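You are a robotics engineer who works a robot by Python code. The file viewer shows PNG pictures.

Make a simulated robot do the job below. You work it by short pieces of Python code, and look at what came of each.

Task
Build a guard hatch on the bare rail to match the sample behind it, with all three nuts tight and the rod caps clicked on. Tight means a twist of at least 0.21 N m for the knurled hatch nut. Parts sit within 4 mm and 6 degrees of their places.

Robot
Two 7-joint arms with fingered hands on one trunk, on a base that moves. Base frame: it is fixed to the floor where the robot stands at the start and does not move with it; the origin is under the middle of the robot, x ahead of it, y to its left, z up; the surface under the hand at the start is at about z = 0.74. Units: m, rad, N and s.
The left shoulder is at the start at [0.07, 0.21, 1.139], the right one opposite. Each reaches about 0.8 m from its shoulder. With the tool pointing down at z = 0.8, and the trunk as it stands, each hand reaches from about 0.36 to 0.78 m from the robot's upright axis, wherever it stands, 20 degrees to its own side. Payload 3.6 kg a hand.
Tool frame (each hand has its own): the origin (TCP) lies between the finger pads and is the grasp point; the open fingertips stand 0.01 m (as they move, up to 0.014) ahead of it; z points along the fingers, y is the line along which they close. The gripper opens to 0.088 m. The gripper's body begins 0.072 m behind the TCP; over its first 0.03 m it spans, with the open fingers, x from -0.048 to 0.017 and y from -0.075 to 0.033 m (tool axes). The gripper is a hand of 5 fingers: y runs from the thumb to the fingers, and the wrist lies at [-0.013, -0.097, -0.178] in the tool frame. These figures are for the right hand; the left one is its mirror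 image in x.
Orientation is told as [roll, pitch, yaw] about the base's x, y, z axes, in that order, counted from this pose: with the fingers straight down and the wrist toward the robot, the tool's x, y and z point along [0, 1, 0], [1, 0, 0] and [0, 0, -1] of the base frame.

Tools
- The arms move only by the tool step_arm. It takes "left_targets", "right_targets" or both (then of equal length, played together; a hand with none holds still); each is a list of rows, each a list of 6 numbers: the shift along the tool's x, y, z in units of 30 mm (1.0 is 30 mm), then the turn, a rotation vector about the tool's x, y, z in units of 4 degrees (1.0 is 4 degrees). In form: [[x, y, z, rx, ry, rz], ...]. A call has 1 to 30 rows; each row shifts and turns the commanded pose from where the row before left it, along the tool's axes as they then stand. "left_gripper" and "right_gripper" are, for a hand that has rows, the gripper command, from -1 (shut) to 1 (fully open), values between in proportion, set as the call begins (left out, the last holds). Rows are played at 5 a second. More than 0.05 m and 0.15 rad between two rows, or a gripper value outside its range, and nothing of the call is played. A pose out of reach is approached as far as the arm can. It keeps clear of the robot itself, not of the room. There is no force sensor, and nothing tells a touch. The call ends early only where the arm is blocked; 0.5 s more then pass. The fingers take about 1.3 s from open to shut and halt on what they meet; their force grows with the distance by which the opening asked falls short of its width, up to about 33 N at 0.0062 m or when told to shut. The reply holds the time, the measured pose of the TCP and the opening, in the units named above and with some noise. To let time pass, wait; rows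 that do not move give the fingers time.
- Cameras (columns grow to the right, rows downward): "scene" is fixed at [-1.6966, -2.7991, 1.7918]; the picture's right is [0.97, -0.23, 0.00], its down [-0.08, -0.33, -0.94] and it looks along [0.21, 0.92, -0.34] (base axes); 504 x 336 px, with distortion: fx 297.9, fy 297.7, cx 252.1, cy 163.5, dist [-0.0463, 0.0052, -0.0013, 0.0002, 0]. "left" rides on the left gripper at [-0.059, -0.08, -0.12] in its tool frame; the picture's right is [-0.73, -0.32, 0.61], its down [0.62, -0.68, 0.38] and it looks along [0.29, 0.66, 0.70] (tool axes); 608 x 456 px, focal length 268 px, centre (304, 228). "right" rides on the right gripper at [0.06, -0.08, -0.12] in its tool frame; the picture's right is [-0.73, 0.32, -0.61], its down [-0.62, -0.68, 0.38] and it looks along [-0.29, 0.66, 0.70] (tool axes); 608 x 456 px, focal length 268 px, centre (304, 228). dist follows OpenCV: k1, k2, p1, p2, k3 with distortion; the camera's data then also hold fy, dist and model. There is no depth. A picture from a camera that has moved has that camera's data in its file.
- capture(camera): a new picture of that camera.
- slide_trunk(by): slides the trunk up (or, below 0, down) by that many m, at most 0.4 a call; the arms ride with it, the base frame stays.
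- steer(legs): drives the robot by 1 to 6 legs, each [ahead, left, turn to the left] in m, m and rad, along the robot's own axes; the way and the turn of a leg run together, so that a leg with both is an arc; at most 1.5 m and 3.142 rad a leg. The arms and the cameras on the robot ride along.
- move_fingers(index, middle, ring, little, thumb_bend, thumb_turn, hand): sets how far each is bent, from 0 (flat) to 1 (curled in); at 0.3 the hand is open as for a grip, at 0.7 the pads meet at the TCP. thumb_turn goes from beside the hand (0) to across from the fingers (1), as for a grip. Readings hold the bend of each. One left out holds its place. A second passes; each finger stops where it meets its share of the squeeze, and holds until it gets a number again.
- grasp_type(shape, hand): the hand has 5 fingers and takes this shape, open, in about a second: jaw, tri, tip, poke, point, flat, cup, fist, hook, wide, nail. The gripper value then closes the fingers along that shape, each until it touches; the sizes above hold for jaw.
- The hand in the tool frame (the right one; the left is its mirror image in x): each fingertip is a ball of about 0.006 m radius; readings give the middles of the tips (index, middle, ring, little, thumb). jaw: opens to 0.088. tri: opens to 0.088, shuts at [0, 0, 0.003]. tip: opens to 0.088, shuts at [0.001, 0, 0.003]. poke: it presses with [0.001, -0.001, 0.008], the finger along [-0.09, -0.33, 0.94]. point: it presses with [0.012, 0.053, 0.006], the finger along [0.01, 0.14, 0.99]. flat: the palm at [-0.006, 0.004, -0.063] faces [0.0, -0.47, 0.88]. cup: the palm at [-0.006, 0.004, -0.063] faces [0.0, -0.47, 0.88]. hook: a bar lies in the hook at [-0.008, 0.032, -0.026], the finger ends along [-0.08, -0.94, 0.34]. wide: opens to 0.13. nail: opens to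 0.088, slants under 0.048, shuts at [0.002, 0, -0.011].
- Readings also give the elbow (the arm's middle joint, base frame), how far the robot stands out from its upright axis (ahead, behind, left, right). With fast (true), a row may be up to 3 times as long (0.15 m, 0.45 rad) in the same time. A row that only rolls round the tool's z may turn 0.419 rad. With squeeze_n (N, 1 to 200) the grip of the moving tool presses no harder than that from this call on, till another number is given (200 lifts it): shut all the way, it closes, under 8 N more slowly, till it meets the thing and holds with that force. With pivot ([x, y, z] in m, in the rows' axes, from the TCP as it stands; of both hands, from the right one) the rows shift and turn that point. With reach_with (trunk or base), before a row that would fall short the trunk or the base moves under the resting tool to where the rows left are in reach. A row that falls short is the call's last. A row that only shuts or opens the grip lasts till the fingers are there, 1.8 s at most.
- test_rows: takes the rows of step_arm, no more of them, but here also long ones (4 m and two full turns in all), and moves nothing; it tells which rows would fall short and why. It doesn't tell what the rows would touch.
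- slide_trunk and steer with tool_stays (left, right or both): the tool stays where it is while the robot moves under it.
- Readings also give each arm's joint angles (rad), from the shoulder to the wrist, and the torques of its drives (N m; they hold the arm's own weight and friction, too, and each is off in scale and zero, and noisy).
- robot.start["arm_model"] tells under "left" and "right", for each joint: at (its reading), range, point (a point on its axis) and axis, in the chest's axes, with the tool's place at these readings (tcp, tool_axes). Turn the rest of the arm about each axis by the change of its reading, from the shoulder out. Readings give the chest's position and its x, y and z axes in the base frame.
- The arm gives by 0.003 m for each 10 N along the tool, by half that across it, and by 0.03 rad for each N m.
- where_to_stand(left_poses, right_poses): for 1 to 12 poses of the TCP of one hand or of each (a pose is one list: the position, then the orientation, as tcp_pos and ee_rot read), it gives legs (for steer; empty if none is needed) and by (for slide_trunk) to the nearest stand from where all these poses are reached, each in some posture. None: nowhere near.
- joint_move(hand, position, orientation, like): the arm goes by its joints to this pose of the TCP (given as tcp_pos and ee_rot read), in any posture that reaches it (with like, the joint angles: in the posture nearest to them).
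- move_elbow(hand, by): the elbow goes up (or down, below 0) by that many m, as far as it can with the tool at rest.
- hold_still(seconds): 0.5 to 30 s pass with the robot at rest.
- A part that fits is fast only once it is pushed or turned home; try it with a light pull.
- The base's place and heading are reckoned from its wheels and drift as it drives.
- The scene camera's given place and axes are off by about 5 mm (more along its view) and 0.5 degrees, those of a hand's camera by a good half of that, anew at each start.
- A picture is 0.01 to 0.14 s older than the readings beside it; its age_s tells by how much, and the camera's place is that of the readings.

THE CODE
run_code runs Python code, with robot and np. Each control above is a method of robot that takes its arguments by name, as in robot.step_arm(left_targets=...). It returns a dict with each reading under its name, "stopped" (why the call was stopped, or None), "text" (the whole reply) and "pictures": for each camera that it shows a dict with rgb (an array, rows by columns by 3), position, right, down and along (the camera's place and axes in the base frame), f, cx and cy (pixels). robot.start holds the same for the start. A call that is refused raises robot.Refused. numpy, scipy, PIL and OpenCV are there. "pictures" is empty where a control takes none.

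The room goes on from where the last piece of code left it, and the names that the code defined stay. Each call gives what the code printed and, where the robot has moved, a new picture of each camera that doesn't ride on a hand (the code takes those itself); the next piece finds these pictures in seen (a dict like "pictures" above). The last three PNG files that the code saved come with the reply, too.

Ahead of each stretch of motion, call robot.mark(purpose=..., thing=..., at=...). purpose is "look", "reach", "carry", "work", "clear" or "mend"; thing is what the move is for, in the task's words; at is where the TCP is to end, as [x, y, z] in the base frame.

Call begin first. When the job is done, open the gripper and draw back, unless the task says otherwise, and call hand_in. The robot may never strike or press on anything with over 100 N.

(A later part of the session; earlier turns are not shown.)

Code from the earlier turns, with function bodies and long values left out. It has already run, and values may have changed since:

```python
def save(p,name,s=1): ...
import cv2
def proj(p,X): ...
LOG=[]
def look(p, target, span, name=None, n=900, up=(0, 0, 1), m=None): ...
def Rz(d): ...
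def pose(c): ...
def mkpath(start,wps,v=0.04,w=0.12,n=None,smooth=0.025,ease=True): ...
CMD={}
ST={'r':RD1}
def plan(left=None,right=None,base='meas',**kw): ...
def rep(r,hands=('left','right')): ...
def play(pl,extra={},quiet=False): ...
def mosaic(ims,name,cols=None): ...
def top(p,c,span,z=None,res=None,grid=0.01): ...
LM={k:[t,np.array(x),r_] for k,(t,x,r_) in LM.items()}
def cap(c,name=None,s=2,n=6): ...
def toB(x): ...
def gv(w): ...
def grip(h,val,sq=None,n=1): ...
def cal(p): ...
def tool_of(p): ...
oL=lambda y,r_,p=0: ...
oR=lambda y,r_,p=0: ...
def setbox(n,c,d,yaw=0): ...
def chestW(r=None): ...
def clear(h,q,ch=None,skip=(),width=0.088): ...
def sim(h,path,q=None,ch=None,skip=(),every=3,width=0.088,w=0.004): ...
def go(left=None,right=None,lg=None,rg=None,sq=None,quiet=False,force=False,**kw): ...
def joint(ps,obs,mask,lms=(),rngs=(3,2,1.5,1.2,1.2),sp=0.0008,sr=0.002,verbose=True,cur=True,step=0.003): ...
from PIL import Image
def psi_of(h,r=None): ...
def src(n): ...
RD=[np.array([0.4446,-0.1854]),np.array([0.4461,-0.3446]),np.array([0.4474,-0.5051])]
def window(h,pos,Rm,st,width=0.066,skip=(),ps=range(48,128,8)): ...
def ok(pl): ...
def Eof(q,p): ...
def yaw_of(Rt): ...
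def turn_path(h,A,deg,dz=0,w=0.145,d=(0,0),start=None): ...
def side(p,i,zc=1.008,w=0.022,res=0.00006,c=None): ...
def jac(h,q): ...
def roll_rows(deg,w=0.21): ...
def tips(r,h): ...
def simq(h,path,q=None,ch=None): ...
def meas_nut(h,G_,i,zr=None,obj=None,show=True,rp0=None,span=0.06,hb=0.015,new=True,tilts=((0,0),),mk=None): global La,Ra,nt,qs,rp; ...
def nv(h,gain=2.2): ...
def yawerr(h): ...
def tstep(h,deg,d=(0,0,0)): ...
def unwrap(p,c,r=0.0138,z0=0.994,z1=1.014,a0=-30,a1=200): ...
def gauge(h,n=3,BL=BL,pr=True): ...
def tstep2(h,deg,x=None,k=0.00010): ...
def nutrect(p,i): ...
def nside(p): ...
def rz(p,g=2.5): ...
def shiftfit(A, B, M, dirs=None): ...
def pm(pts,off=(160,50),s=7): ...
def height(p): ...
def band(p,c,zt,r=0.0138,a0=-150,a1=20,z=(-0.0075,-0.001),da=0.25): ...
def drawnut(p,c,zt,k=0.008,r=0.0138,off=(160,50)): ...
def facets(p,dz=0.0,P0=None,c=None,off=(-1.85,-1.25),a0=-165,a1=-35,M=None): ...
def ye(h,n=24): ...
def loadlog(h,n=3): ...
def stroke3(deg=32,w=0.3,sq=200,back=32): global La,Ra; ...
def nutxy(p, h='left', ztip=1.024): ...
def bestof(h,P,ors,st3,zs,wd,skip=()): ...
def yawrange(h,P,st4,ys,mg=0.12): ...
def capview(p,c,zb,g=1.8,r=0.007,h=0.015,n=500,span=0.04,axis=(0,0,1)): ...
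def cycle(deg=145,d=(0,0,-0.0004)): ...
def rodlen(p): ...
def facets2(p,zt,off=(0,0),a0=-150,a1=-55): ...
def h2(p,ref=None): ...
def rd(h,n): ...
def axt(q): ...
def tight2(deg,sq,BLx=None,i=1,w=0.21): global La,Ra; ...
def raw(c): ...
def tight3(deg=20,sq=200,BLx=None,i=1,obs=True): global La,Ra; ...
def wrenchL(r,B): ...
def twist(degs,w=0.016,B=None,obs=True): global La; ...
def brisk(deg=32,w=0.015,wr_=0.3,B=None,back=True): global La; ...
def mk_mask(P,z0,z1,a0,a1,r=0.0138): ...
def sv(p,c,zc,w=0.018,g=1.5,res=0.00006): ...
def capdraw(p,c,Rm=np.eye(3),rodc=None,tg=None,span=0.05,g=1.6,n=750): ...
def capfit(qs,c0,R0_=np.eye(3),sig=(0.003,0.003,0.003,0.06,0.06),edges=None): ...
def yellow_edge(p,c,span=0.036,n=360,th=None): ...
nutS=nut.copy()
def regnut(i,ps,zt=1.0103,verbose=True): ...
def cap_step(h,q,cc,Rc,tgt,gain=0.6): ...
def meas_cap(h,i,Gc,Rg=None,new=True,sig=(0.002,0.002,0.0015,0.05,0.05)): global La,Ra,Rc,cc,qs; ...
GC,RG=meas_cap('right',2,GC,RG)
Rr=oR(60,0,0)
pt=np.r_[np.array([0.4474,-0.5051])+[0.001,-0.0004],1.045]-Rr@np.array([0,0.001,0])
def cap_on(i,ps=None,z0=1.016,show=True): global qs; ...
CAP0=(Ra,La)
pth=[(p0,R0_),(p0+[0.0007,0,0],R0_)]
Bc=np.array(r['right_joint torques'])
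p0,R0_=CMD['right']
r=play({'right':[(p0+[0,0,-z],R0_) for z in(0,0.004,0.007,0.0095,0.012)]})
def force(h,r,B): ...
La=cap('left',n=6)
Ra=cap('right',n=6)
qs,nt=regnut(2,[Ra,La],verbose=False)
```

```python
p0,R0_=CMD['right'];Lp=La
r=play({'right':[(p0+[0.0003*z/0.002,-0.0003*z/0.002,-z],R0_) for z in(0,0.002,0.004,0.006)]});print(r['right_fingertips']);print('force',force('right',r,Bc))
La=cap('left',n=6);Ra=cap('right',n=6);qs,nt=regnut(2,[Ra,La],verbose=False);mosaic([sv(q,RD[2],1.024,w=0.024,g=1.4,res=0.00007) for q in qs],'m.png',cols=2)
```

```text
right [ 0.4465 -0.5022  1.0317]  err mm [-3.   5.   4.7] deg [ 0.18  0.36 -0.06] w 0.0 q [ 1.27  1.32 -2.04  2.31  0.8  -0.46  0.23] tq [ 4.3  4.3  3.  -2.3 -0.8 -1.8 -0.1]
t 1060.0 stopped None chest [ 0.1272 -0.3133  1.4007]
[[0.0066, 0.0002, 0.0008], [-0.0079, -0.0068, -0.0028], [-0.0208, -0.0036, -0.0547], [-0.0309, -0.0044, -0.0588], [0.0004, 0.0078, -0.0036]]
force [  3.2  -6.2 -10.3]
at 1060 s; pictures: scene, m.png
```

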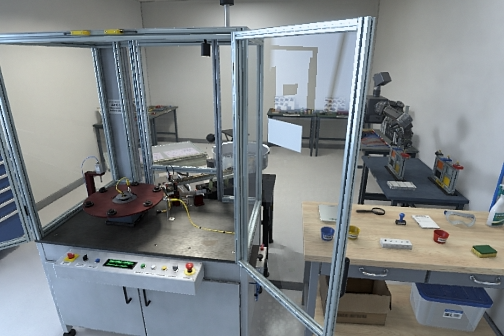

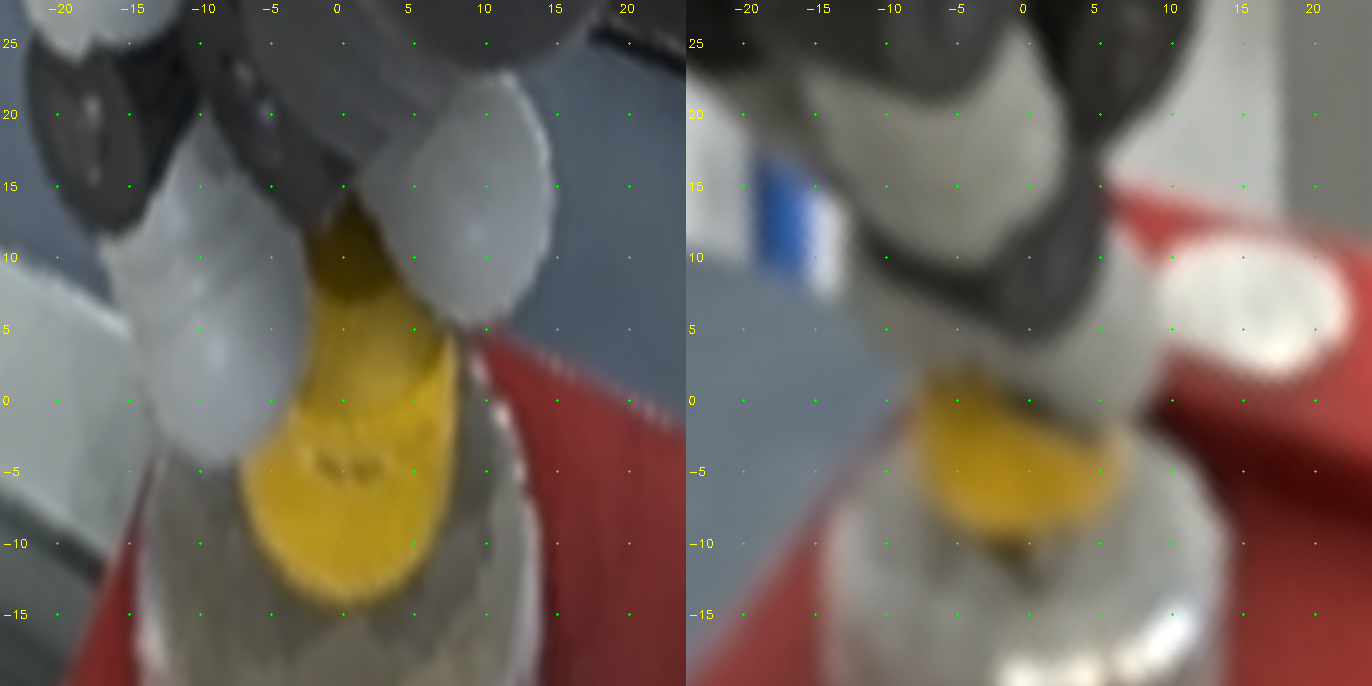

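```python
def cap_gap(p,xy,zc=1.016,name=None):
    o=nutS.copy(c=np.r_[xy[:2],1.0103],R=np.eye(3));o.free=np.zeros(6,bool)
    def mk(pp,uv,X): 
        im=np.asarray(pp['rgb']).astype(float);u=np.clip(uv.round().astype(int),0,[607,455]);c=im[u[:,1],u[:,0]];return (np.minimum(c[:,0],c[:,1])-c[:,2]>25)
    q_,F_=joint([p],[o],mk,[],rngs=(2.5,1.8,1.2,1.2),cur=False,step=0.0012,sp=0.0002,sr=0.008,verbose=False)
    q=q_[0];l=look(q,np.r_[xy[:2],zc+0.007],0.036,n=360);im=l['rgb'].astype(float);f=np.minimum(im[...,0],im[...,1])-im[...,2];pk=np.median(f[150:210,150:210])
    E=[yellow_edge(q,np.r_[xy[:2],zc+0.007],th=pk*0.5-(8 if p['cam']=='left' else 0))]
    c,Rm,ims=capfit([q],np.r_[xy[:2],zc],np.eye(3),sig=(0.00005,0.00005,0.005,0.002,0.002),edges=E);d=c-q['position']
    im=capdraw(q,c,Rm,rodc=xy[:2],tg=np.r_[xy[:2],1.016],span=0.044,g=1.3,n=480);cv2.putText(im,'%d gap %.1f'%(p['id'],(c[2]-1.0103)*1e3),(5,20),0,0.6,(0,0,255),2)
    print(p['id'],p['cam'],'el %.0f d %.2f'%(np.degrees(np.arcsin(-d[2]/np.linalg.norm(d))),np.linalg.norm(d)),'gap %.2f'%((c[2]-1.0103)*1e3));return im
ims=[]
for i,k in((104,'sc2'),(110,'sc2'),(104,'sc1'),(104,'sc3'),(253,'sc1'),(237,'sc1')):
    try: ims.append(cap_gap(cal(LOG[i]),LM[k][1]))
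    except Exception as e: print(i,k,e)
ims+=[cap_gap(CAP0[0],RD[2]),cap_gap(CAP0[1],RD[2])]
mosaic(ims,'m.png',cols=4)
```

```text
104 right el 23 d 0.32 gap 5.23
110 right el 23 d 0.32 gap 5.31
104 right el 21 d 0.35 gap 4.54
104 sc3 need at least one array to concatenate
253 right el 38 d 0.29 gap 5.12
237 right el 41 d 0.31 gap 4.85
629 right el 57 d 0.18 gap 6.06
628 left el 35 d 0.26 gap 6.21
at 1060 s; pictures: m.png
```

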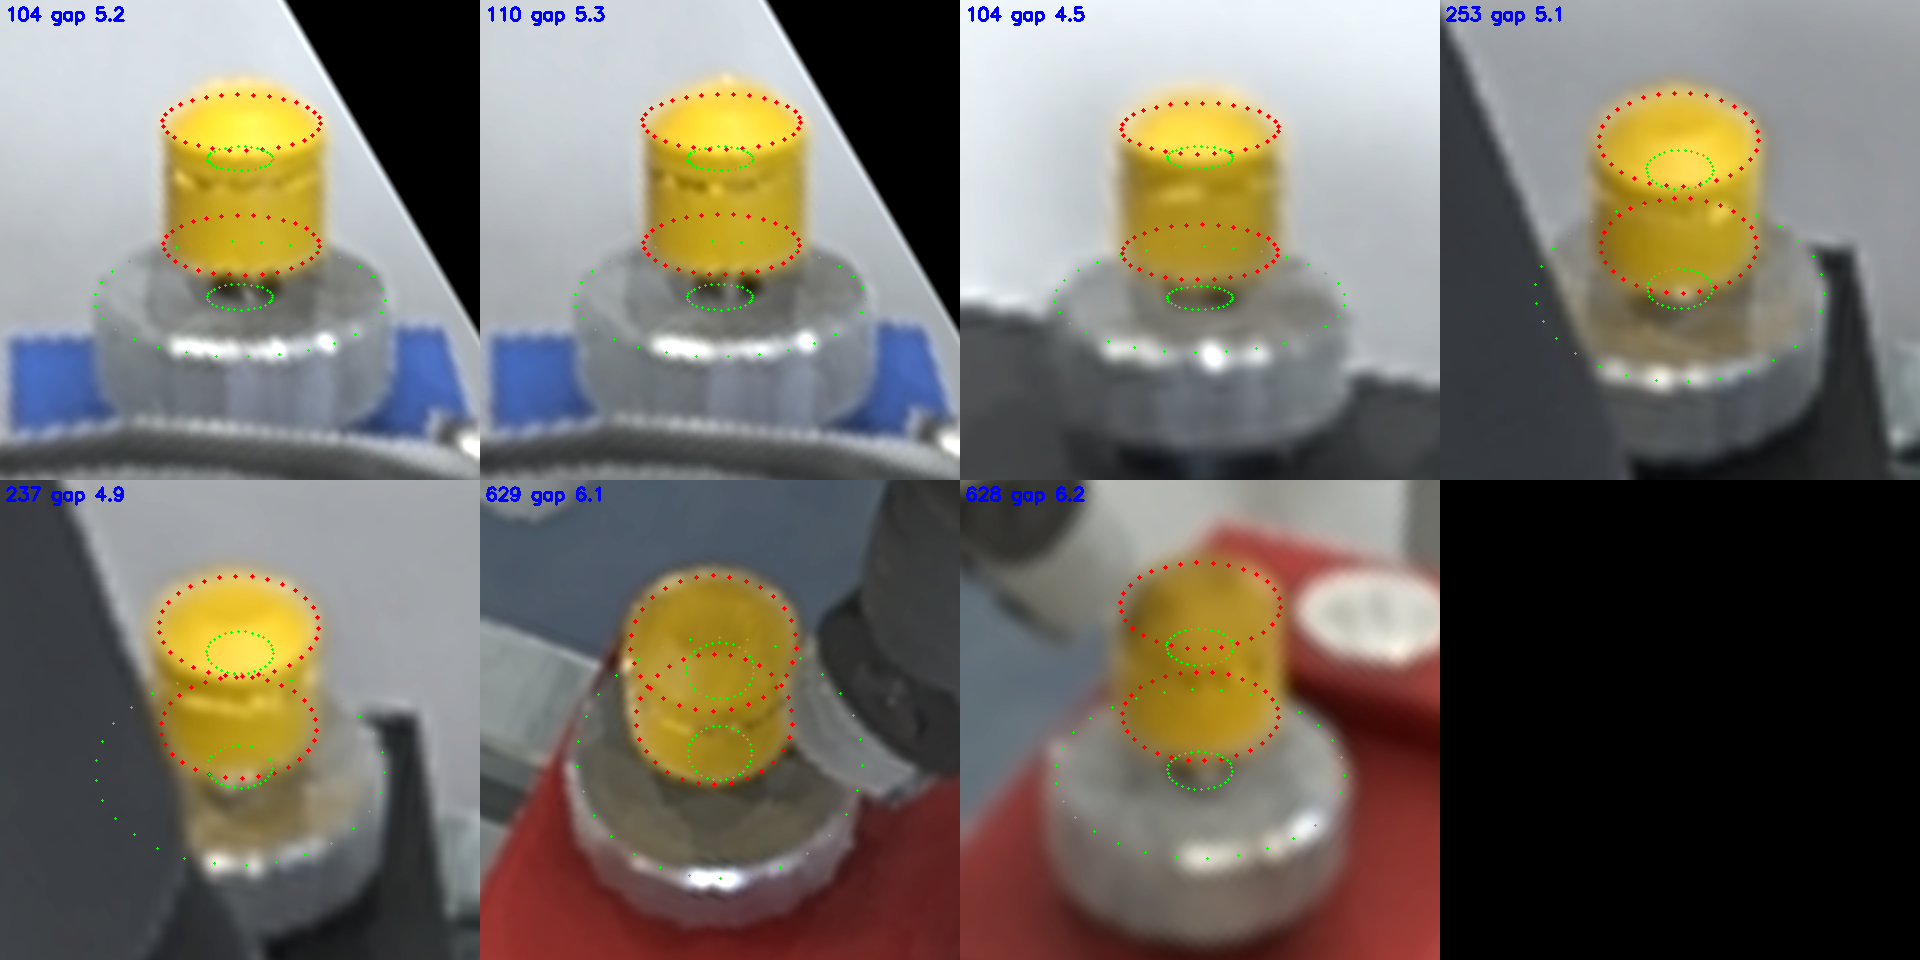

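```python
p0,R0_=CMD['right']
r=play({'right':[(p0+[-0.0009*t,0.0009*t,0.021*t],R0_) for t in(0,0.3,0.7,1)]})
La=cap('left',n=12);Ra=cap('right',n=12);CAP1=(Ra,La)
mosaic([cap_gap(CAP0[0],RD[2]),cap_gap(CAP0[1],RD[2]),cap_gap(Ra,RD[2]),cap_gap(La,RD[2])],'m.png',cols=4)
```

```text
right [ 0.448  -0.5046  1.0475]  err mm [-0.6  1.8 -0.5] deg [-0.03  0.32  0.05] w 0.0 q [ 1.32  1.36 -2.03  2.36  0.87 -0.5   0.19] tq [ 6.2  3.1  5.   2.7 -0.   0.2  0.2]
t 1061.1 stopped None chest [ 0.1295 -0.3171  1.4001]
629 right el 57 d 0.18 gap 6.06
628 left el 35 d 0.26 gap 6.21
635 right el 58 d 0.18 gap 4.31
634 left el 35 d 0.26 gap 5.21
at 1061 s; pictures: scene, m.png
```

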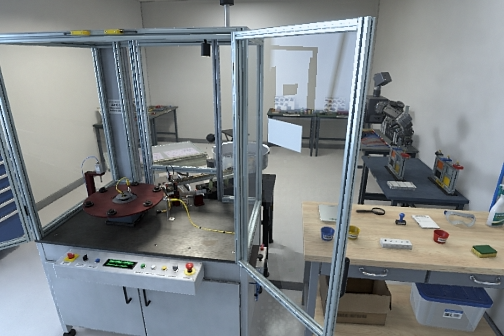

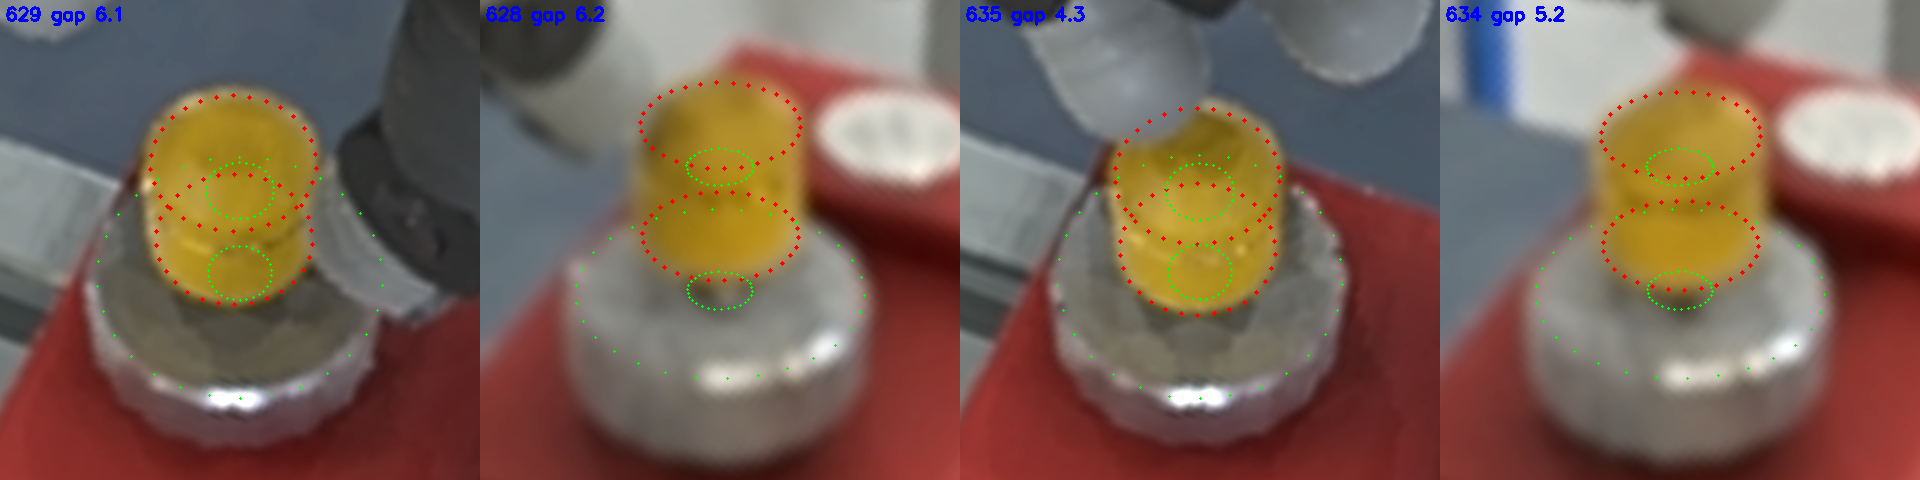

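```python
robot.mark(purpose='work',thing='rod cap on the right rod',at=toB(np.r_[RD[2],1.036]))
p0,R0_=CMD['right'];p1=np.r_[p0[:2]+[-0.0005,-0.0005],1.0255]
r=play({'right':[(p0,R0_),(p0,R0_)]+[(p0+(p1-p0)*t,R0_) for t in(0.25,0.6,0.9,1)]},{'right_gripper':gv(0.026)})
r=grip('right',-1,sq=5);Bc=np.array(r['right_joint torques']);Lg=cap('left',n=4)
r=play({'right':[(p1+[0,0,z],R0_) for z in(0,0.002,0.0045,0.007)]});print(tips(r,'right'),'force',force('right',r,Bc))
La=cap('left',n=8);Ra=cap('right',n=6)
mosaic([sv(regnut(2,[p],verbose=False)[0][0],RD[2],1.024,w=0.024,g=1.4,res=0.00008) for p in (CAP1[1],Lg,La)],'m.png')
```

```text
right [ 0.4458 -0.5049  1.0267]  err mm [-2.3  2.   1.2] deg [-0.09  0.32  0.01] w 0.0264 q [ 1.29  1.31 -2.08  2.3   0.76 -0.44  0.26] tq [ 5.6  3.2  4.6  2.5 -0.2  0.3  0.3]
t 1063.5 stopped None chest [ 0.1297 -0.3172  1.4006]
right [ 0.4457 -0.5048  1.0267]  err mm [-2.4  2.   1.2] deg [-0.09  0.34 -0.01] w 0.0085 q [ 1.29  1.31 -2.08  2.3   0.76 -0.44  0.26] tq [ 6.2  2.2  4.5  2.6 -0.1  0.3  0.2]
t 1065.1 stopped None chest [ 0.1299 -0.3171  1.4006]
[[0.0074, 0.0103, 0.0036], [-0.0072, 0.0098, 0.0021], [-0.0212, -0.006, -0.0497], [-0.0297, -0.0068, -0.0558], [-0.0003, -0.0104, 0.0032]] [0.65, 0.66, 0.98, 0.98, 0.67, 1.0]
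right [ 0.4475 -0.5066  1.0317]  err mm [-0.6  0.3 -0.8] deg [-0.02  0.22 -0.01] w 0.0076 q [ 1.3   1.32 -2.08  2.32  0.79 -0.46  0.24] tq [6.3 2.5 4.8 3.1 0.  0.5 0.2]
t 1066.3 stopped None chest [ 0.13   -0.3163  1.4009]
fingers x -0.0 thumb x -0.3  y 11.0 9.8 -10.9 force [-0.9 -0.3  2.3]
at 1066 s; pictures: scene, m.png
```

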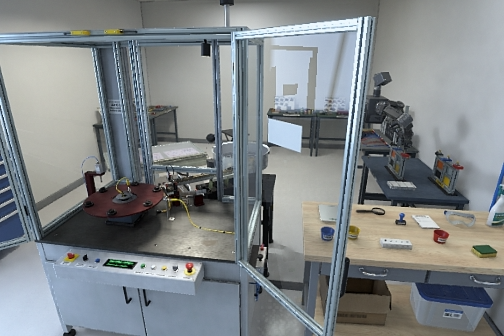

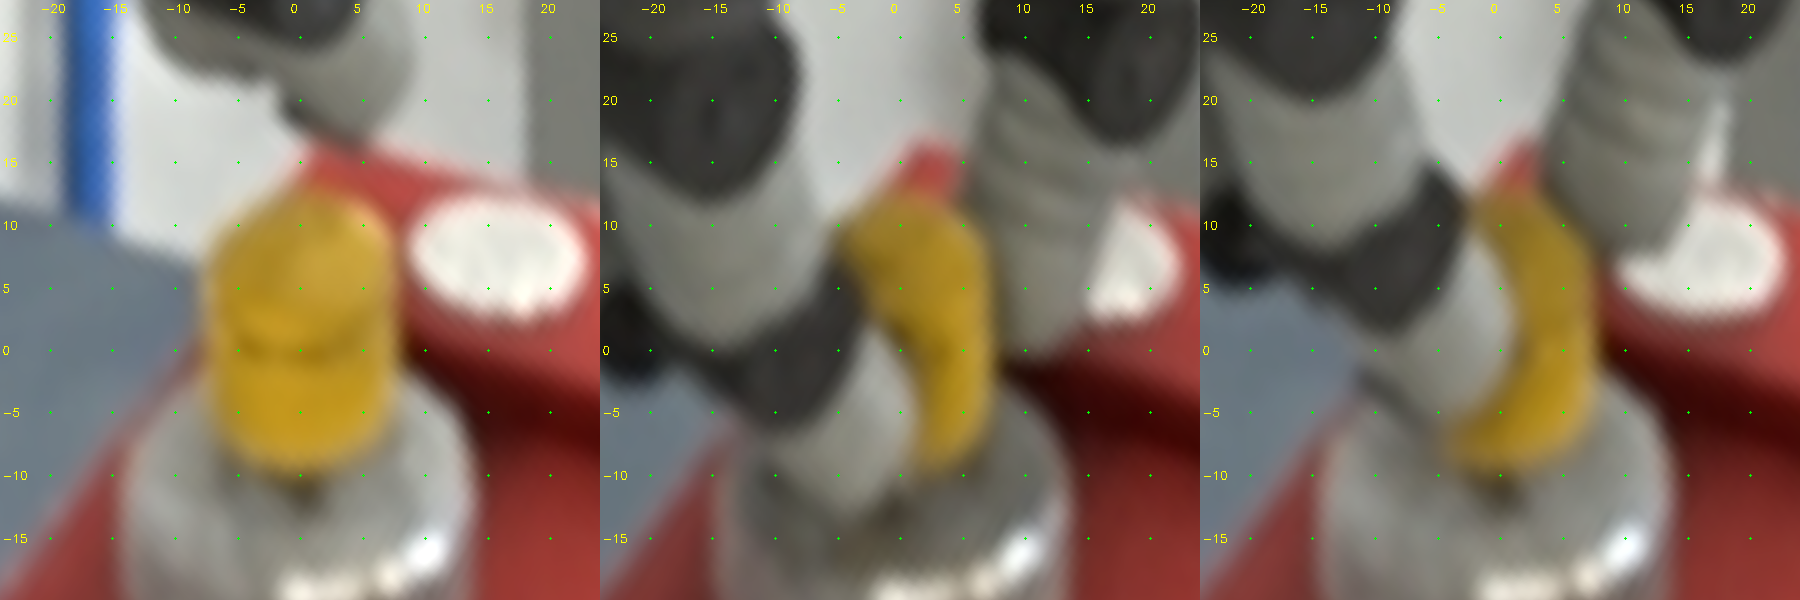

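```python
setbox('cap3',(0.4474,-0.5051,1.023),(0.015,0.015,0.016))
cp_,cR=chestW();hd=np.degrees(np.arctan2(cR[1,0],cR[0,0]));st=tuple(cp_)+(hd,)
for y in (-45,-55,-65,-75,-85,-95,-120,-145,-165):
    print(y,end=' ');window('left',np.r_[RD[0],1.006],oL(y,0,0),st,width=0.036,skip=('rod1','nut1','f_black','hatch'),ps=range(56,136,12))
print(psi_of('left'))
TRp=(np.array([0.553,-0.45,1.07]),oR(108,0,0));pR,RR_=CMD['right']
TL1=(np.r_[RD[0],1.040],oL(-58,0,0))
pl=plan(left=[(np.array([0.446,-0.27,1.05]),oL(-58,0,0)),TL1],right=[(pR+[0.002,0.001,0.022],RR_,0.015),TRp],base='cmd',v=0.035,w=0.12,smooth=0.01);print(len(pl['left']))
ql=sim('left',pl['left'],every=3,width=0.037);qr=sim('right',pl['right'],every=3,width=0.03,skip=('cap3','rod3'));print(ok(pl))
print([clear('right',qr,(cp_+[0,0,dz],cR),width=0.03)[0] for dz in np.arange(0,-0.27,-0.04)])
```

```text
-45 56:0.17/13t 68:0.17/13t 80:0.17/13t 92:0.17/13t 104:0.17/13t 116:0.15/13t 128:-0.07/13t
-55 56:0.21/10t 68:0.21/10t 80:0.21/10t 92:0.21/10t 104:0.21/10t 116:0.17/10t 128:-0.06/10t
-65 56:0.25/8t 68:0.25/8t 80:0.25/8t 92:0.25/7t 104:0.25/7t 116:0.19/8t 128:-0.04/8t
-75 56:0.30/6t 68:0.30/6t 80:0.30/6t 92:0.30/6t 104:0.30/6t 116:0.21/6t 128:-0.03/6t
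-85 56:0.23/6t 68:0.35/6t 80:0.35/6t 92:0.35/5t 104:0.35/5t 116:0.23/6t 128:-0.01/6t
-95 56:0.15/6t 68:0.33/6t 80:0.40/6t 92:0.40/6t 104:0.40/6t 116:0.25/6t 128:0.01/6t
-120 56:-0.06/9t 68:0.12/9t 80:0.30/9t 92:0.47/9t 104:0.53/9t 116:0.29/9t 128:0.06/9t
-145 56:-0.28/18t 68:-0.10/18t 80:0.07/18t 92:0.24/18t 104:0.41/18t 116:0.31/18t 128:0.10/18t
-165 56:-0.44/26t 68:-0.27/26t 80:-0.10/26t 92:0.07/26t 104:0.23/26t 116:0.32/26t 128:0.13/26t
(0, 100, 0.27)
11
0 [ 0.447 -0.345  1.042] q [ 1.41  0.43 -2.12  2.23  0.38 -0.9   1.28] err 0.000 elbow [0.48 0.   1.34] (0.018, 'rod2', 'thumb')
3 [ 0.446 -0.303  1.047] q [ 1.36  0.62 -2.08  2.31  0.38 -0.87  1.14] err 0.000 elbow [0.45 0.05 1.33] (0.021, 'rod2', 'fing')
6 [ 0.446 -0.246  1.047] q [ 1.32  0.87 -2.07  2.38  0.4  -0.78  0.95] err 0.000 elbow [0.41 0.11 1.33] (0.037, 'rod1', 'thumb')
9 [ 0.445 -0.192  1.041] q [ 1.27  1.1  -2.04  2.38  0.47 -0.65  0.71] err 0.000 elbow [0.35 0.16 1.34] (0.015, 'rod1', 'thumb')
10 [ 0.445 -0.185  1.04 ] q [ 1.24  1.13 -2.01  2.38  0.49 -0.64  0.67] err 0.000 elbow [0.34 0.16 1.34] (0.017, 'rod1', 'thumb')
worst [((0.014, 'fing', 2), 'rod2'), ((0.014, 'thumb', 8), 'rod1'), ((0.022, 'thumb', 10), 'f_pin'), ((0.023, 'fing', 10), 'nut1')]
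0 [ 0.448 -0.507  1.032] q [ 1.26  1.33 -2.03  2.31  0.82 -0.45  0.2 ] err 0.000 elbow [ 0.29 -0.82  1.36] (0.016, 'nut3', 'fing')
3 [ 0.461 -0.5    1.056] q [ 1.27  1.33 -1.92  2.3   1.11 -0.52 -0.08] err 0.000 elbow [ 0.29 -0.81  1.36] (0.039, 'nut3', 'thumb')
6 [ 0.505 -0.476  1.063] q [ 1.3   1.13 -1.81  2.07  1.68 -0.67 -0.76] err 0.000 elbow [ 0.35 -0.79  1.35] (0.06, 'nut3', 'thumb')
9 [ 0.548 -0.453  1.069] q [ 1.27  0.91 -1.67  1.79  1.93 -0.96 -1.2 ] err 0.000 elbow [ 0.4  -0.75  1.34] (0.097, 'f_red', 'fing')
10 [ 0.553 -0.45   1.07 ] q [ 1.27  0.88 -1.65  1.76  1.95 -1.   -1.24] err 0.000 elbow [ 0.4  -0.74  1.33] (0.101, 'f_red', 'fing')
worst [((0.016, 'fing', 0), 'nut3'), ((0.023, 'fing', 0), 'f_red'), ((0.038, 'fing', 0), 'hatch'), ((0.106, 'fing', 6), 'f_blue')]
True
[(0.101, 'f_red', 'fing'), (0.077, 'hatch', 'fing'), (0.065, 'hatch', 'fing'), (0.065, 'hatch', 'fing'), (0.04, 'f_red', 'cam'), (0.029, 'f_red', 'cam'), (0.034, 'f_red', 'fore')]
at 1066 s; pictures: scene
```

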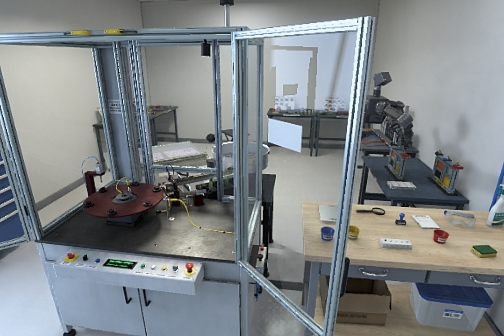

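```python
TL1=(np.r_[RD[0],1.036],oL(-45,0,0))
pl=plan(left=[(np.array([0.446,-0.30,1.052]),oL(-55,0,0)),(np.array([0.445,-0.20,1.05]),oL(-46,0,0)),TL1+(0.015,)],right=[(pR+[0.002,0.001,0.024],RR_,0.015),TRp],base='cmd',v=0.035,w=0.12,smooth=0.01)
print(ok(pl))
robot.mark(purpose='reach',thing='knurled hatch nut on the left rod',at=toB(np.r_[RD[0],1.006]))
r=play(pl,{'right_gripper':gv(0.03)});print(psi_of('left'),psi_of('right'))
La=cap('left','l.png',2,n=8);Ra=cap('right','r.png',2,n=8)
tcp=pose('left')[0];mosaic([top(La,np.r_[RD[0],1.0103],0.05,grid=0.005),cap_gap(Ra,RD[2])],'m.png');qs,nt=regnut(0,[La]);print(tcp,tool_of(qs[0])[0],proj(La,np.r_[RD[0],1.0103]),proj(qs[0],np.r_[RD[0],1.0103]))
```

```text
True
left [ 0.4437 -0.1866  1.0384]  err mm [-0.9 -1.2  2.4] deg [-0.06  0.11 -0.15] w 0.0366 q [ 1.31  1.06 -2.15  2.43  0.2  -0.8   1.13] tq [ 6.3  2.2  2.7  1.6 -0.1  0.4 -0.1]
right [ 0.5529 -0.45    1.0705]  err mm [-0.1  0.   0.5] deg [-0.07  0.29 -0.13] w 0.0308 q [ 1.45  0.86 -1.91  1.76  2.09 -0.87 -1.3 ] tq [12.1  1.4  6.5  0.7  0.3 -0.2  0.2]
t 1070.0 stopped None chest [ 0.1317 -0.314   1.404 ]
(0, 104, 0.08) (0, 104, 0.55)
640 right el 64 d 0.19 gap 5.13
E mm/mrad [[-0.0, 0.0, 0.1, -0.5, -2.8, -1.3]] lm []
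[ 0.4437 -0.1866  1.0384] [ 0.444  -0.1864  1.0386] [331.4128 295.278 ] [332.1478 295.1611]
at 1070 s; pictures: scene, l.png, r.png, m.png
```

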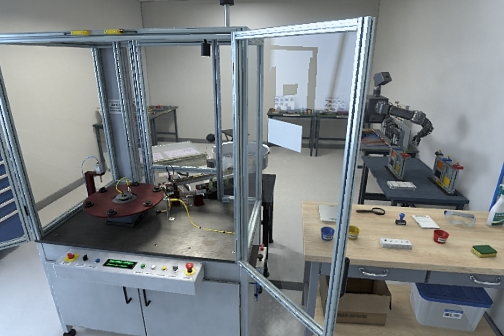

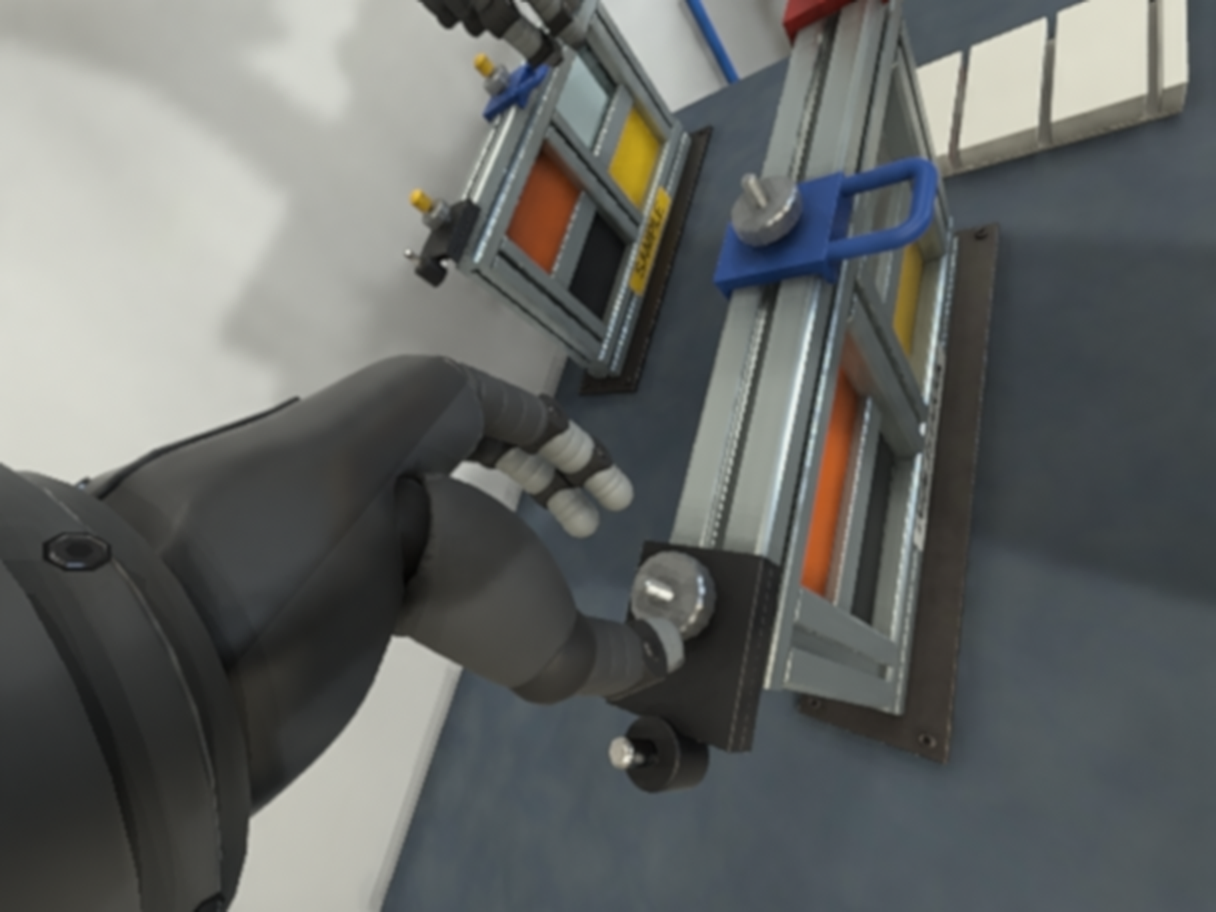

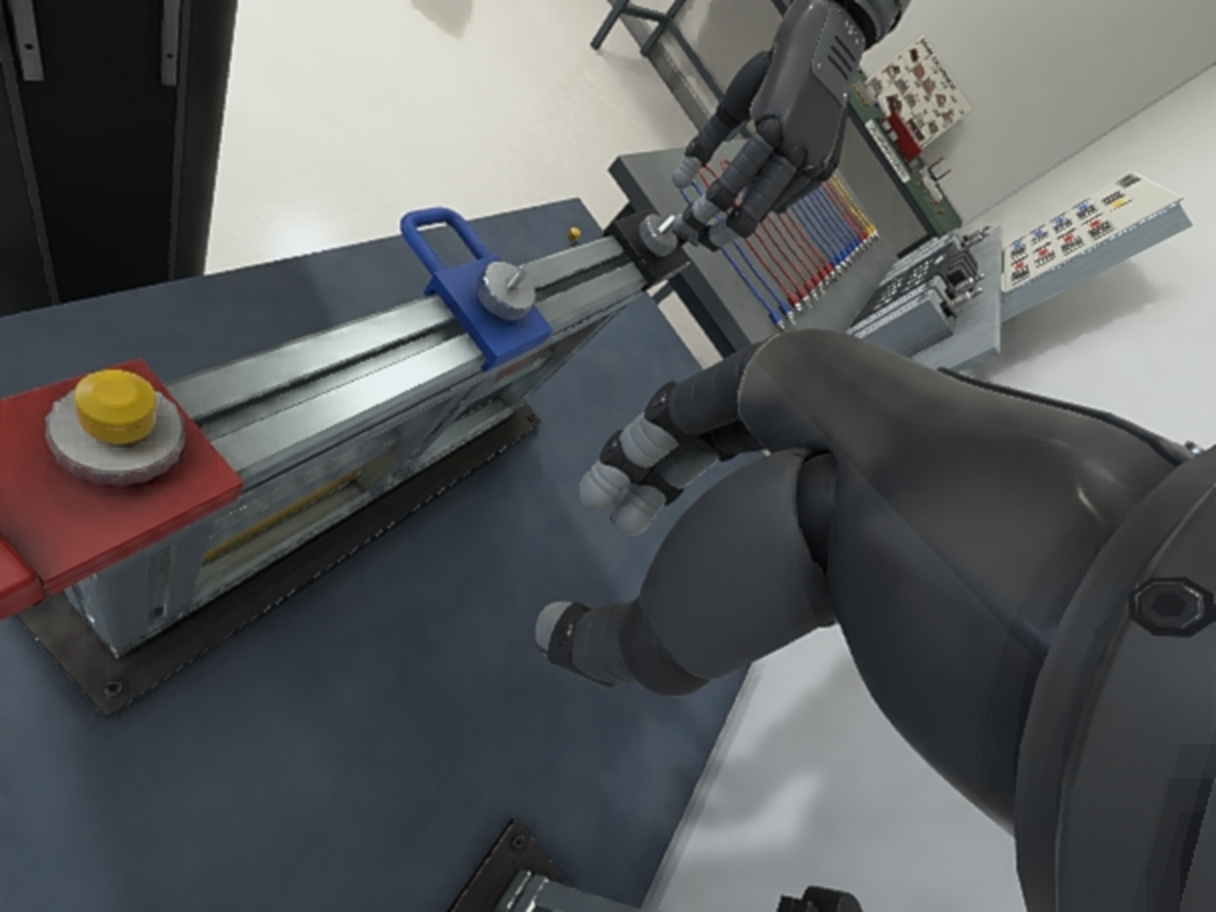

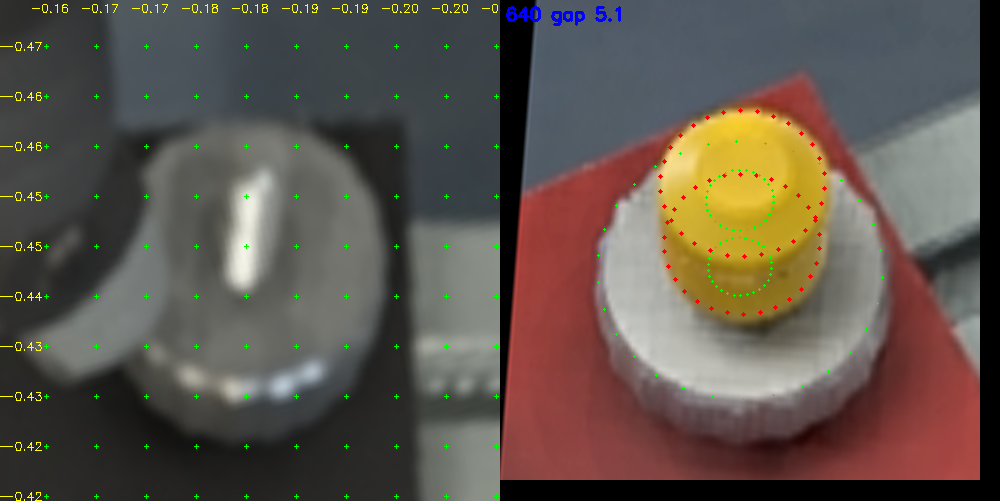

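```python
robot.mark(purpose='reach',thing='knurled hatch nut on the left rod',at=toB(np.r_[RD[0],1.006]))
p0,R0_=CMD['left'];p1=np.array([0.4473,-0.1822,1.0042])
r=go(left=[(np.r_[p1[:2],1.025],R0_),(p1,R0_)],base='cmd',v=0.009,smooth=0.003)
Bs=[];ys=[]
for i in range(3):
    r=robot.hold_still(seconds=0.5);ST['r']=r;Bs.append(r['left_joint torques']);ys.append(yawerr('left'))
B9=np.mean(Bs,0);q9=np.array(r['left_joint angles']);print(B9.round(2),np.round(ys,2))
La=cap('left');Ra=cap('right',n=12);tcp=pose('left')[0];print(tcp);N1=[Ra]
QS=simq('left',turn_path('left',CMD['left'][0],-22,w=0.1));a0_,a1_=axt(q9),axt(QS[-1]);print(QS[-1].round(2))
db=np.zeros(7);db[4]=-0.35*(a1_[4,0]-a0_[4,0]);db[5]=-0.85*(a1_[5,0]-a0_[5,0])*0.7;BL1={'y':[-67,-45],'t':[B9+db,B9]};print(db)
mosaic([side(La,0,zc=1.012,c=tcp,res=0.00008),side(Ra,0,zc=1.008,res=0.00008)],'m.png')
```

```text
left [ 0.4459 -0.1826  1.0062]  err mm [-1.4 -0.4  2. ] deg [-0.12  0.08 -0.16] w 0.0366 q [ 1.22  1.04 -2.14  2.34  0.11 -0.74  1.16] tq [ 6.4  3.8  3.   1.6 -0.1  0.3 -0.1]
t 1071.7 stopped None chest [ 0.1316 -0.3138  1.404 ]
[ 6.94  3.15  2.87  2.01 -0.06  0.22 -0.08] [-0.15 -0.16 -0.16]
[ 0.4458 -0.1825  1.0061]
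[ 1.27  1.05 -2.12  2.24  0.54 -0.47  0.5 ]
[0.     0.     0.     0.     0.1416 0.2835 0.    ]
at 1073 s; pictures: scene, m.png
```

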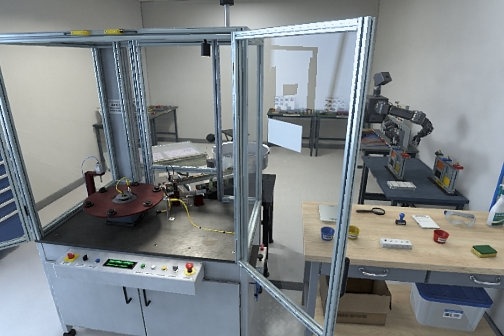

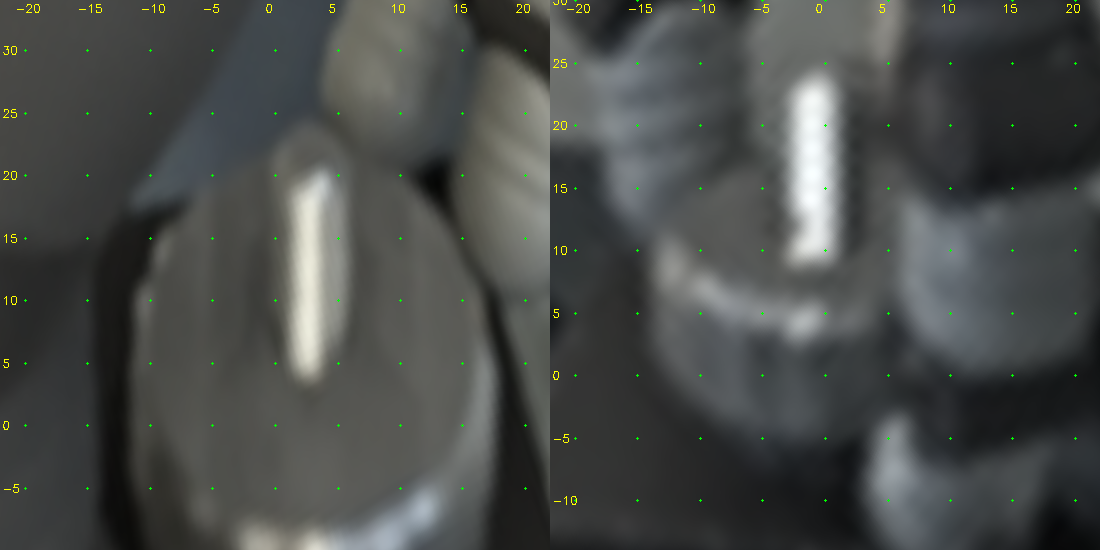

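```python
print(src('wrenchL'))
robot.mark(purpose='work',thing='left knurled hatch nut',at=toB(np.array(CMD['left'][0])))
im=brisk(22,w=0.012,wr_=0.21,B=BL1,back=False)
save(im,'b.png')
```

```text
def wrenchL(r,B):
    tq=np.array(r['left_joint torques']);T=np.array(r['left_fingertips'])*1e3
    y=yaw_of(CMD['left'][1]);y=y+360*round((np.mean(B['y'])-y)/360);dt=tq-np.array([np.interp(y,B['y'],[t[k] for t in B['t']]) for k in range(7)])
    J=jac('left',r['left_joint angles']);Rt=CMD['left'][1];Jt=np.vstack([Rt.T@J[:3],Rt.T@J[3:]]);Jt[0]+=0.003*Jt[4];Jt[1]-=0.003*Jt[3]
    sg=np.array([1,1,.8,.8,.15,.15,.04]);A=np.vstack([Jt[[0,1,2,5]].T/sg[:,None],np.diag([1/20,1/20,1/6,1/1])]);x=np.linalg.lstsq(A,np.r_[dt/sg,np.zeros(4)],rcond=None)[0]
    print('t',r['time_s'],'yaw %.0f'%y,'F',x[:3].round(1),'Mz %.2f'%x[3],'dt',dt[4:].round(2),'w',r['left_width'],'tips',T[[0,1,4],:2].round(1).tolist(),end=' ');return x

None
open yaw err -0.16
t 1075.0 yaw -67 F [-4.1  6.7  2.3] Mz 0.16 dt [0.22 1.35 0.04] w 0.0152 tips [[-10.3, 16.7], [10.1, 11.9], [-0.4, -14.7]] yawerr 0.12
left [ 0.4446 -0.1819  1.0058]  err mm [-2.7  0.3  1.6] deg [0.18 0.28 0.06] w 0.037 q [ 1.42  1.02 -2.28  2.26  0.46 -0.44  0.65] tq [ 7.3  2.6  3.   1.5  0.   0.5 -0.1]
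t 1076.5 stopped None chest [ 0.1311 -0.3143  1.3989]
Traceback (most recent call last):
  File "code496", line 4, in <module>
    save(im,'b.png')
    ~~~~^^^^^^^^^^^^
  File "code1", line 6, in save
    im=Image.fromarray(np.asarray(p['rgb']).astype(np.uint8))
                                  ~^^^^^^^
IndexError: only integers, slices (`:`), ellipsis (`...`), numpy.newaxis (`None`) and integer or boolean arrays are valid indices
at 1077 s; pictures: scene
```

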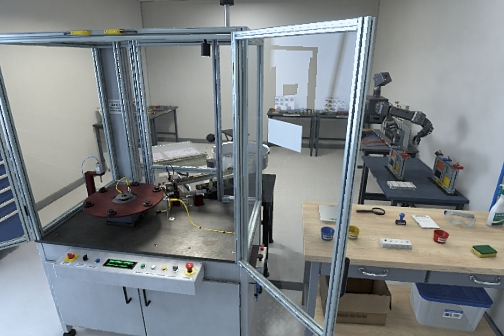

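```python
Image.fromarray(im).save('b.png')
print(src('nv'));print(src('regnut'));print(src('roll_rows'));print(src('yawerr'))
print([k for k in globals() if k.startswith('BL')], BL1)
```

```text
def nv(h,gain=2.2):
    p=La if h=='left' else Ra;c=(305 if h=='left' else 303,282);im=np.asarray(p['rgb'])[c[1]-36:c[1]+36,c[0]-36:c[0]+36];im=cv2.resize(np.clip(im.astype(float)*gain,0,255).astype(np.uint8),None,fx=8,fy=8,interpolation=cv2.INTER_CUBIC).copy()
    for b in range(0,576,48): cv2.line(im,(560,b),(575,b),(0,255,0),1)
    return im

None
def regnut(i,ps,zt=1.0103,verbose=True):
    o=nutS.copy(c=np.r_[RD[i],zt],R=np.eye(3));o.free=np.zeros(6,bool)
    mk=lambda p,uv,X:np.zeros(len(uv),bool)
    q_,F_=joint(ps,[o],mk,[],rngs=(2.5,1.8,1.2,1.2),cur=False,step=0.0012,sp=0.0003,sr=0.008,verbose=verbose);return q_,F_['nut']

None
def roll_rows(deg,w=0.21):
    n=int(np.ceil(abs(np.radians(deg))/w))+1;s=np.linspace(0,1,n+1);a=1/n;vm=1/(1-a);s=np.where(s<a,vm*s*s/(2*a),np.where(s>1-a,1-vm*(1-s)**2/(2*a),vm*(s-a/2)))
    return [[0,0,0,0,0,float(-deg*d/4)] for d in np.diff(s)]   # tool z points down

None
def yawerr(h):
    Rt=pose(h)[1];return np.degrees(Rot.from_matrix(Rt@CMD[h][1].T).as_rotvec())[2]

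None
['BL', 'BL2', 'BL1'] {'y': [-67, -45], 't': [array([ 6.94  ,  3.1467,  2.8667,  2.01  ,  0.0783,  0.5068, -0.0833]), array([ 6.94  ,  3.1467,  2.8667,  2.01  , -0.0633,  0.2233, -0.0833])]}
at 1077 s; pictures: b.png
```

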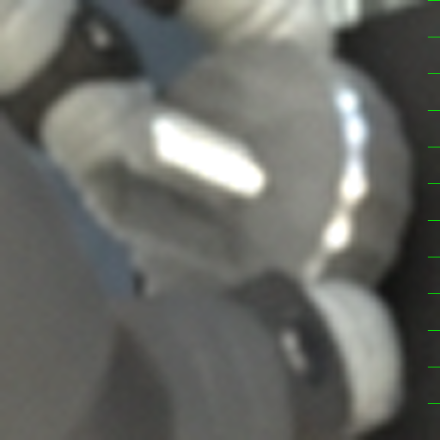

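```python
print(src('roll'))
robot.mark(purpose='work',thing='left knurled hatch nut',at=toB(np.array(CMD['left'][0])))
r=robot.step_arm(left_targets=roll_rows(22,0.21));CMD['left']=(CMD['left'][0],Rz(22)@CMD['left'][1]);rep(r,('left',))
La=cap('left',n=6);Ra=cap('right',n=6)
qs,nt=regnut(0,[Ra,La],verbose=False);t,Rt=tool_of(qs[1]);print('nut in tool',(Rt.T@(np.r_[RD[0],1.0103]-t)*1e3).round(1),'yaw',yaw_of(CMD['left'][1]))
print(r['left_joint torques'],r['left_fingertips'])
```

```text
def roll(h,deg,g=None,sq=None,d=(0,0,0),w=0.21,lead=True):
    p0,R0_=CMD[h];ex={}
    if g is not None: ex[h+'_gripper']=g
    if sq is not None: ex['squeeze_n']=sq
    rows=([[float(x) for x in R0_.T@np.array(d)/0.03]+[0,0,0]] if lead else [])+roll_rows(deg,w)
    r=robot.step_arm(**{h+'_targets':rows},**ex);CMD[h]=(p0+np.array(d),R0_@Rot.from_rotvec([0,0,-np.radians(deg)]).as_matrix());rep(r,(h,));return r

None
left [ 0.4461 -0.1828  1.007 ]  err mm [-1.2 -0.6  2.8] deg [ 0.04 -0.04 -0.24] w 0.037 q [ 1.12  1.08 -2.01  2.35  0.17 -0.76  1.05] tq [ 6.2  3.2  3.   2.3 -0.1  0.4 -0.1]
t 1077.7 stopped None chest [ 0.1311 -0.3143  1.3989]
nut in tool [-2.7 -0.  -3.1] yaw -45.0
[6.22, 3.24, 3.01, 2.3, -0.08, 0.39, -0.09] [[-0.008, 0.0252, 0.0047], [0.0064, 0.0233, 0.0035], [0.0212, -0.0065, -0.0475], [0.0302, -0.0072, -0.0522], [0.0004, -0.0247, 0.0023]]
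at 1078 s; pictures: scene
```

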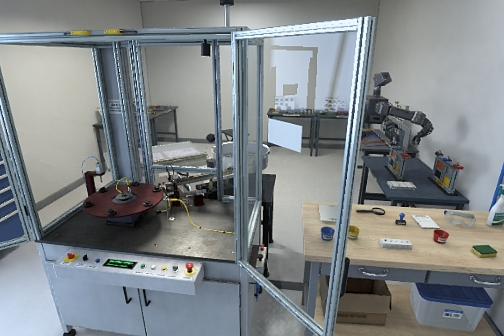

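```python
robot.mark(purpose='work',thing='left knurled hatch nut',at=toB(np.array(CMD['left'][0])))
im2=brisk(22,w=0.012,wr_=0.21,B=BL1,back=False)
Image.fromarray(np.hstack([im,im2])).save('b.png')
```

```text
open yaw err -0.24
t 1079.6 yaw -67 F [-5.   5.1  1.7] Mz 0.27 dt [ 0.33  1.28 -0.03] w 0.0187 tips [[-9.5, 17.3], [7.0, 12.1], [-2.5, -15.2]] yawerr 0.08
left [ 0.4453 -0.1833  1.0076]  err mm [-2.  -1.1  3.4] deg [ 0.28  0.25 -0.36] w 0.0381 q [ 1.38  1.03 -2.24  2.26  0.5  -0.45  0.58] tq [ 7.3  2.6  2.9  1.6  0.1  0.5 -0.1]
t 1081.2 stopped None chest [ 0.131  -0.314   1.3985]
at 1081 s; pictures: scene, b.png
```

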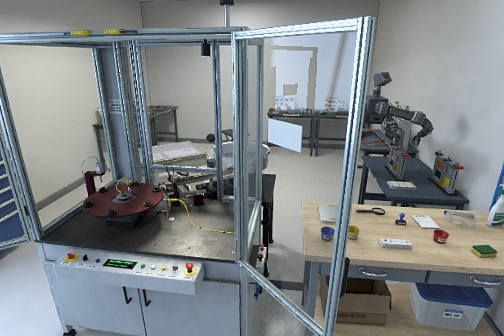

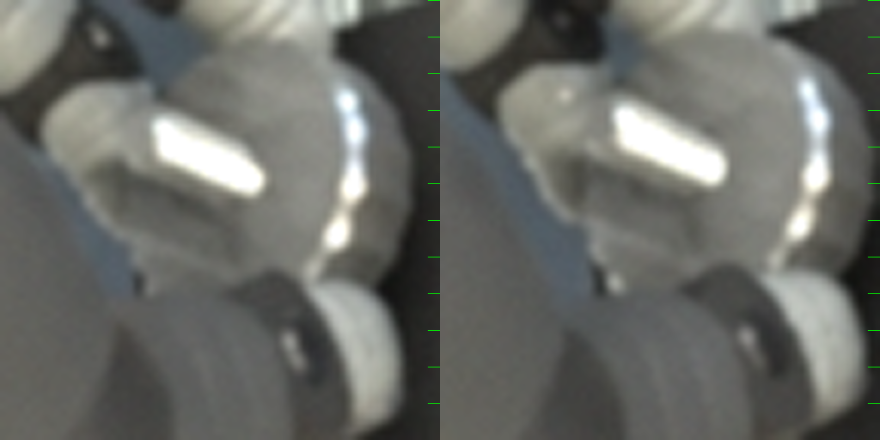

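```python
robot.mark(purpose='work',thing='left knurled hatch nut',at=toB(np.array(CMD['left'][0])))
r=robot.step_arm(left_targets=roll_rows(22,0.21));CMD['left']=(CMD['left'][0],Rz(22)@CMD['left'][1]);rep(r,('left',))
La=cap('left',n=6);Ra=cap('right',n=6)
qs,nt=regnut(0,[Ra,La],verbose=False);t,Rt=tool_of(qs[1]);xn=Rt.T@(np.r_[RD[0],1.0103]-t)*1e3;print('nut in tool',xn.round(1),'yaw',yaw_of(CMD['left'][1]))
if abs(xn[0]+3.2)<1.2 and abs(xn[1])<2 and xn[2]<-2:
    im3=brisk(22,w=0.012,wr_=0.21,B=BL1,back=False)
    Image.fromarray(np.hstack([im,im2,im3])).save('b.png')
```

```text
left [ 0.445  -0.1832  1.0072]  err mm [-2.3 -1.   3. ] deg [-0.25  0.1  -0.05] w 0.0382 q [ 1.07  1.09 -1.96  2.35  0.18 -0.76  1.03] tq [ 6.7  4.3  2.7  2.4 -0.   0.3 -0.1]
t 1082.6 stopped None chest [ 0.1311 -0.3138  1.3985]
nut in tool [-2.2  0.5 -2.6] yaw -45.0
open yaw err -0.05
t 1084.6 yaw -67 F [ 0.4  3.3 -0.2] Mz 0.24 dt [-0.14  0.57 -0.18] w 0.0168 tips [[-11.9, 15.4], [11.0, 12.3], [-5.8, -14.5]] yawerr 0.01
left [ 0.4462 -0.1825  1.007 ]  err mm [-1.1 -0.3  2.8] deg [-0.01 -0.07 -0.31] w 0.037 q [ 1.35  1.04 -2.2   2.26  0.51 -0.45  0.56] tq [ 7.2  2.4  2.9  1.4  0.1  0.6 -0.1]
t 1086.3 stopped None chest [ 0.1294 -0.3143  1.4016]
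at 1086 s; pictures: scene, b.png
```

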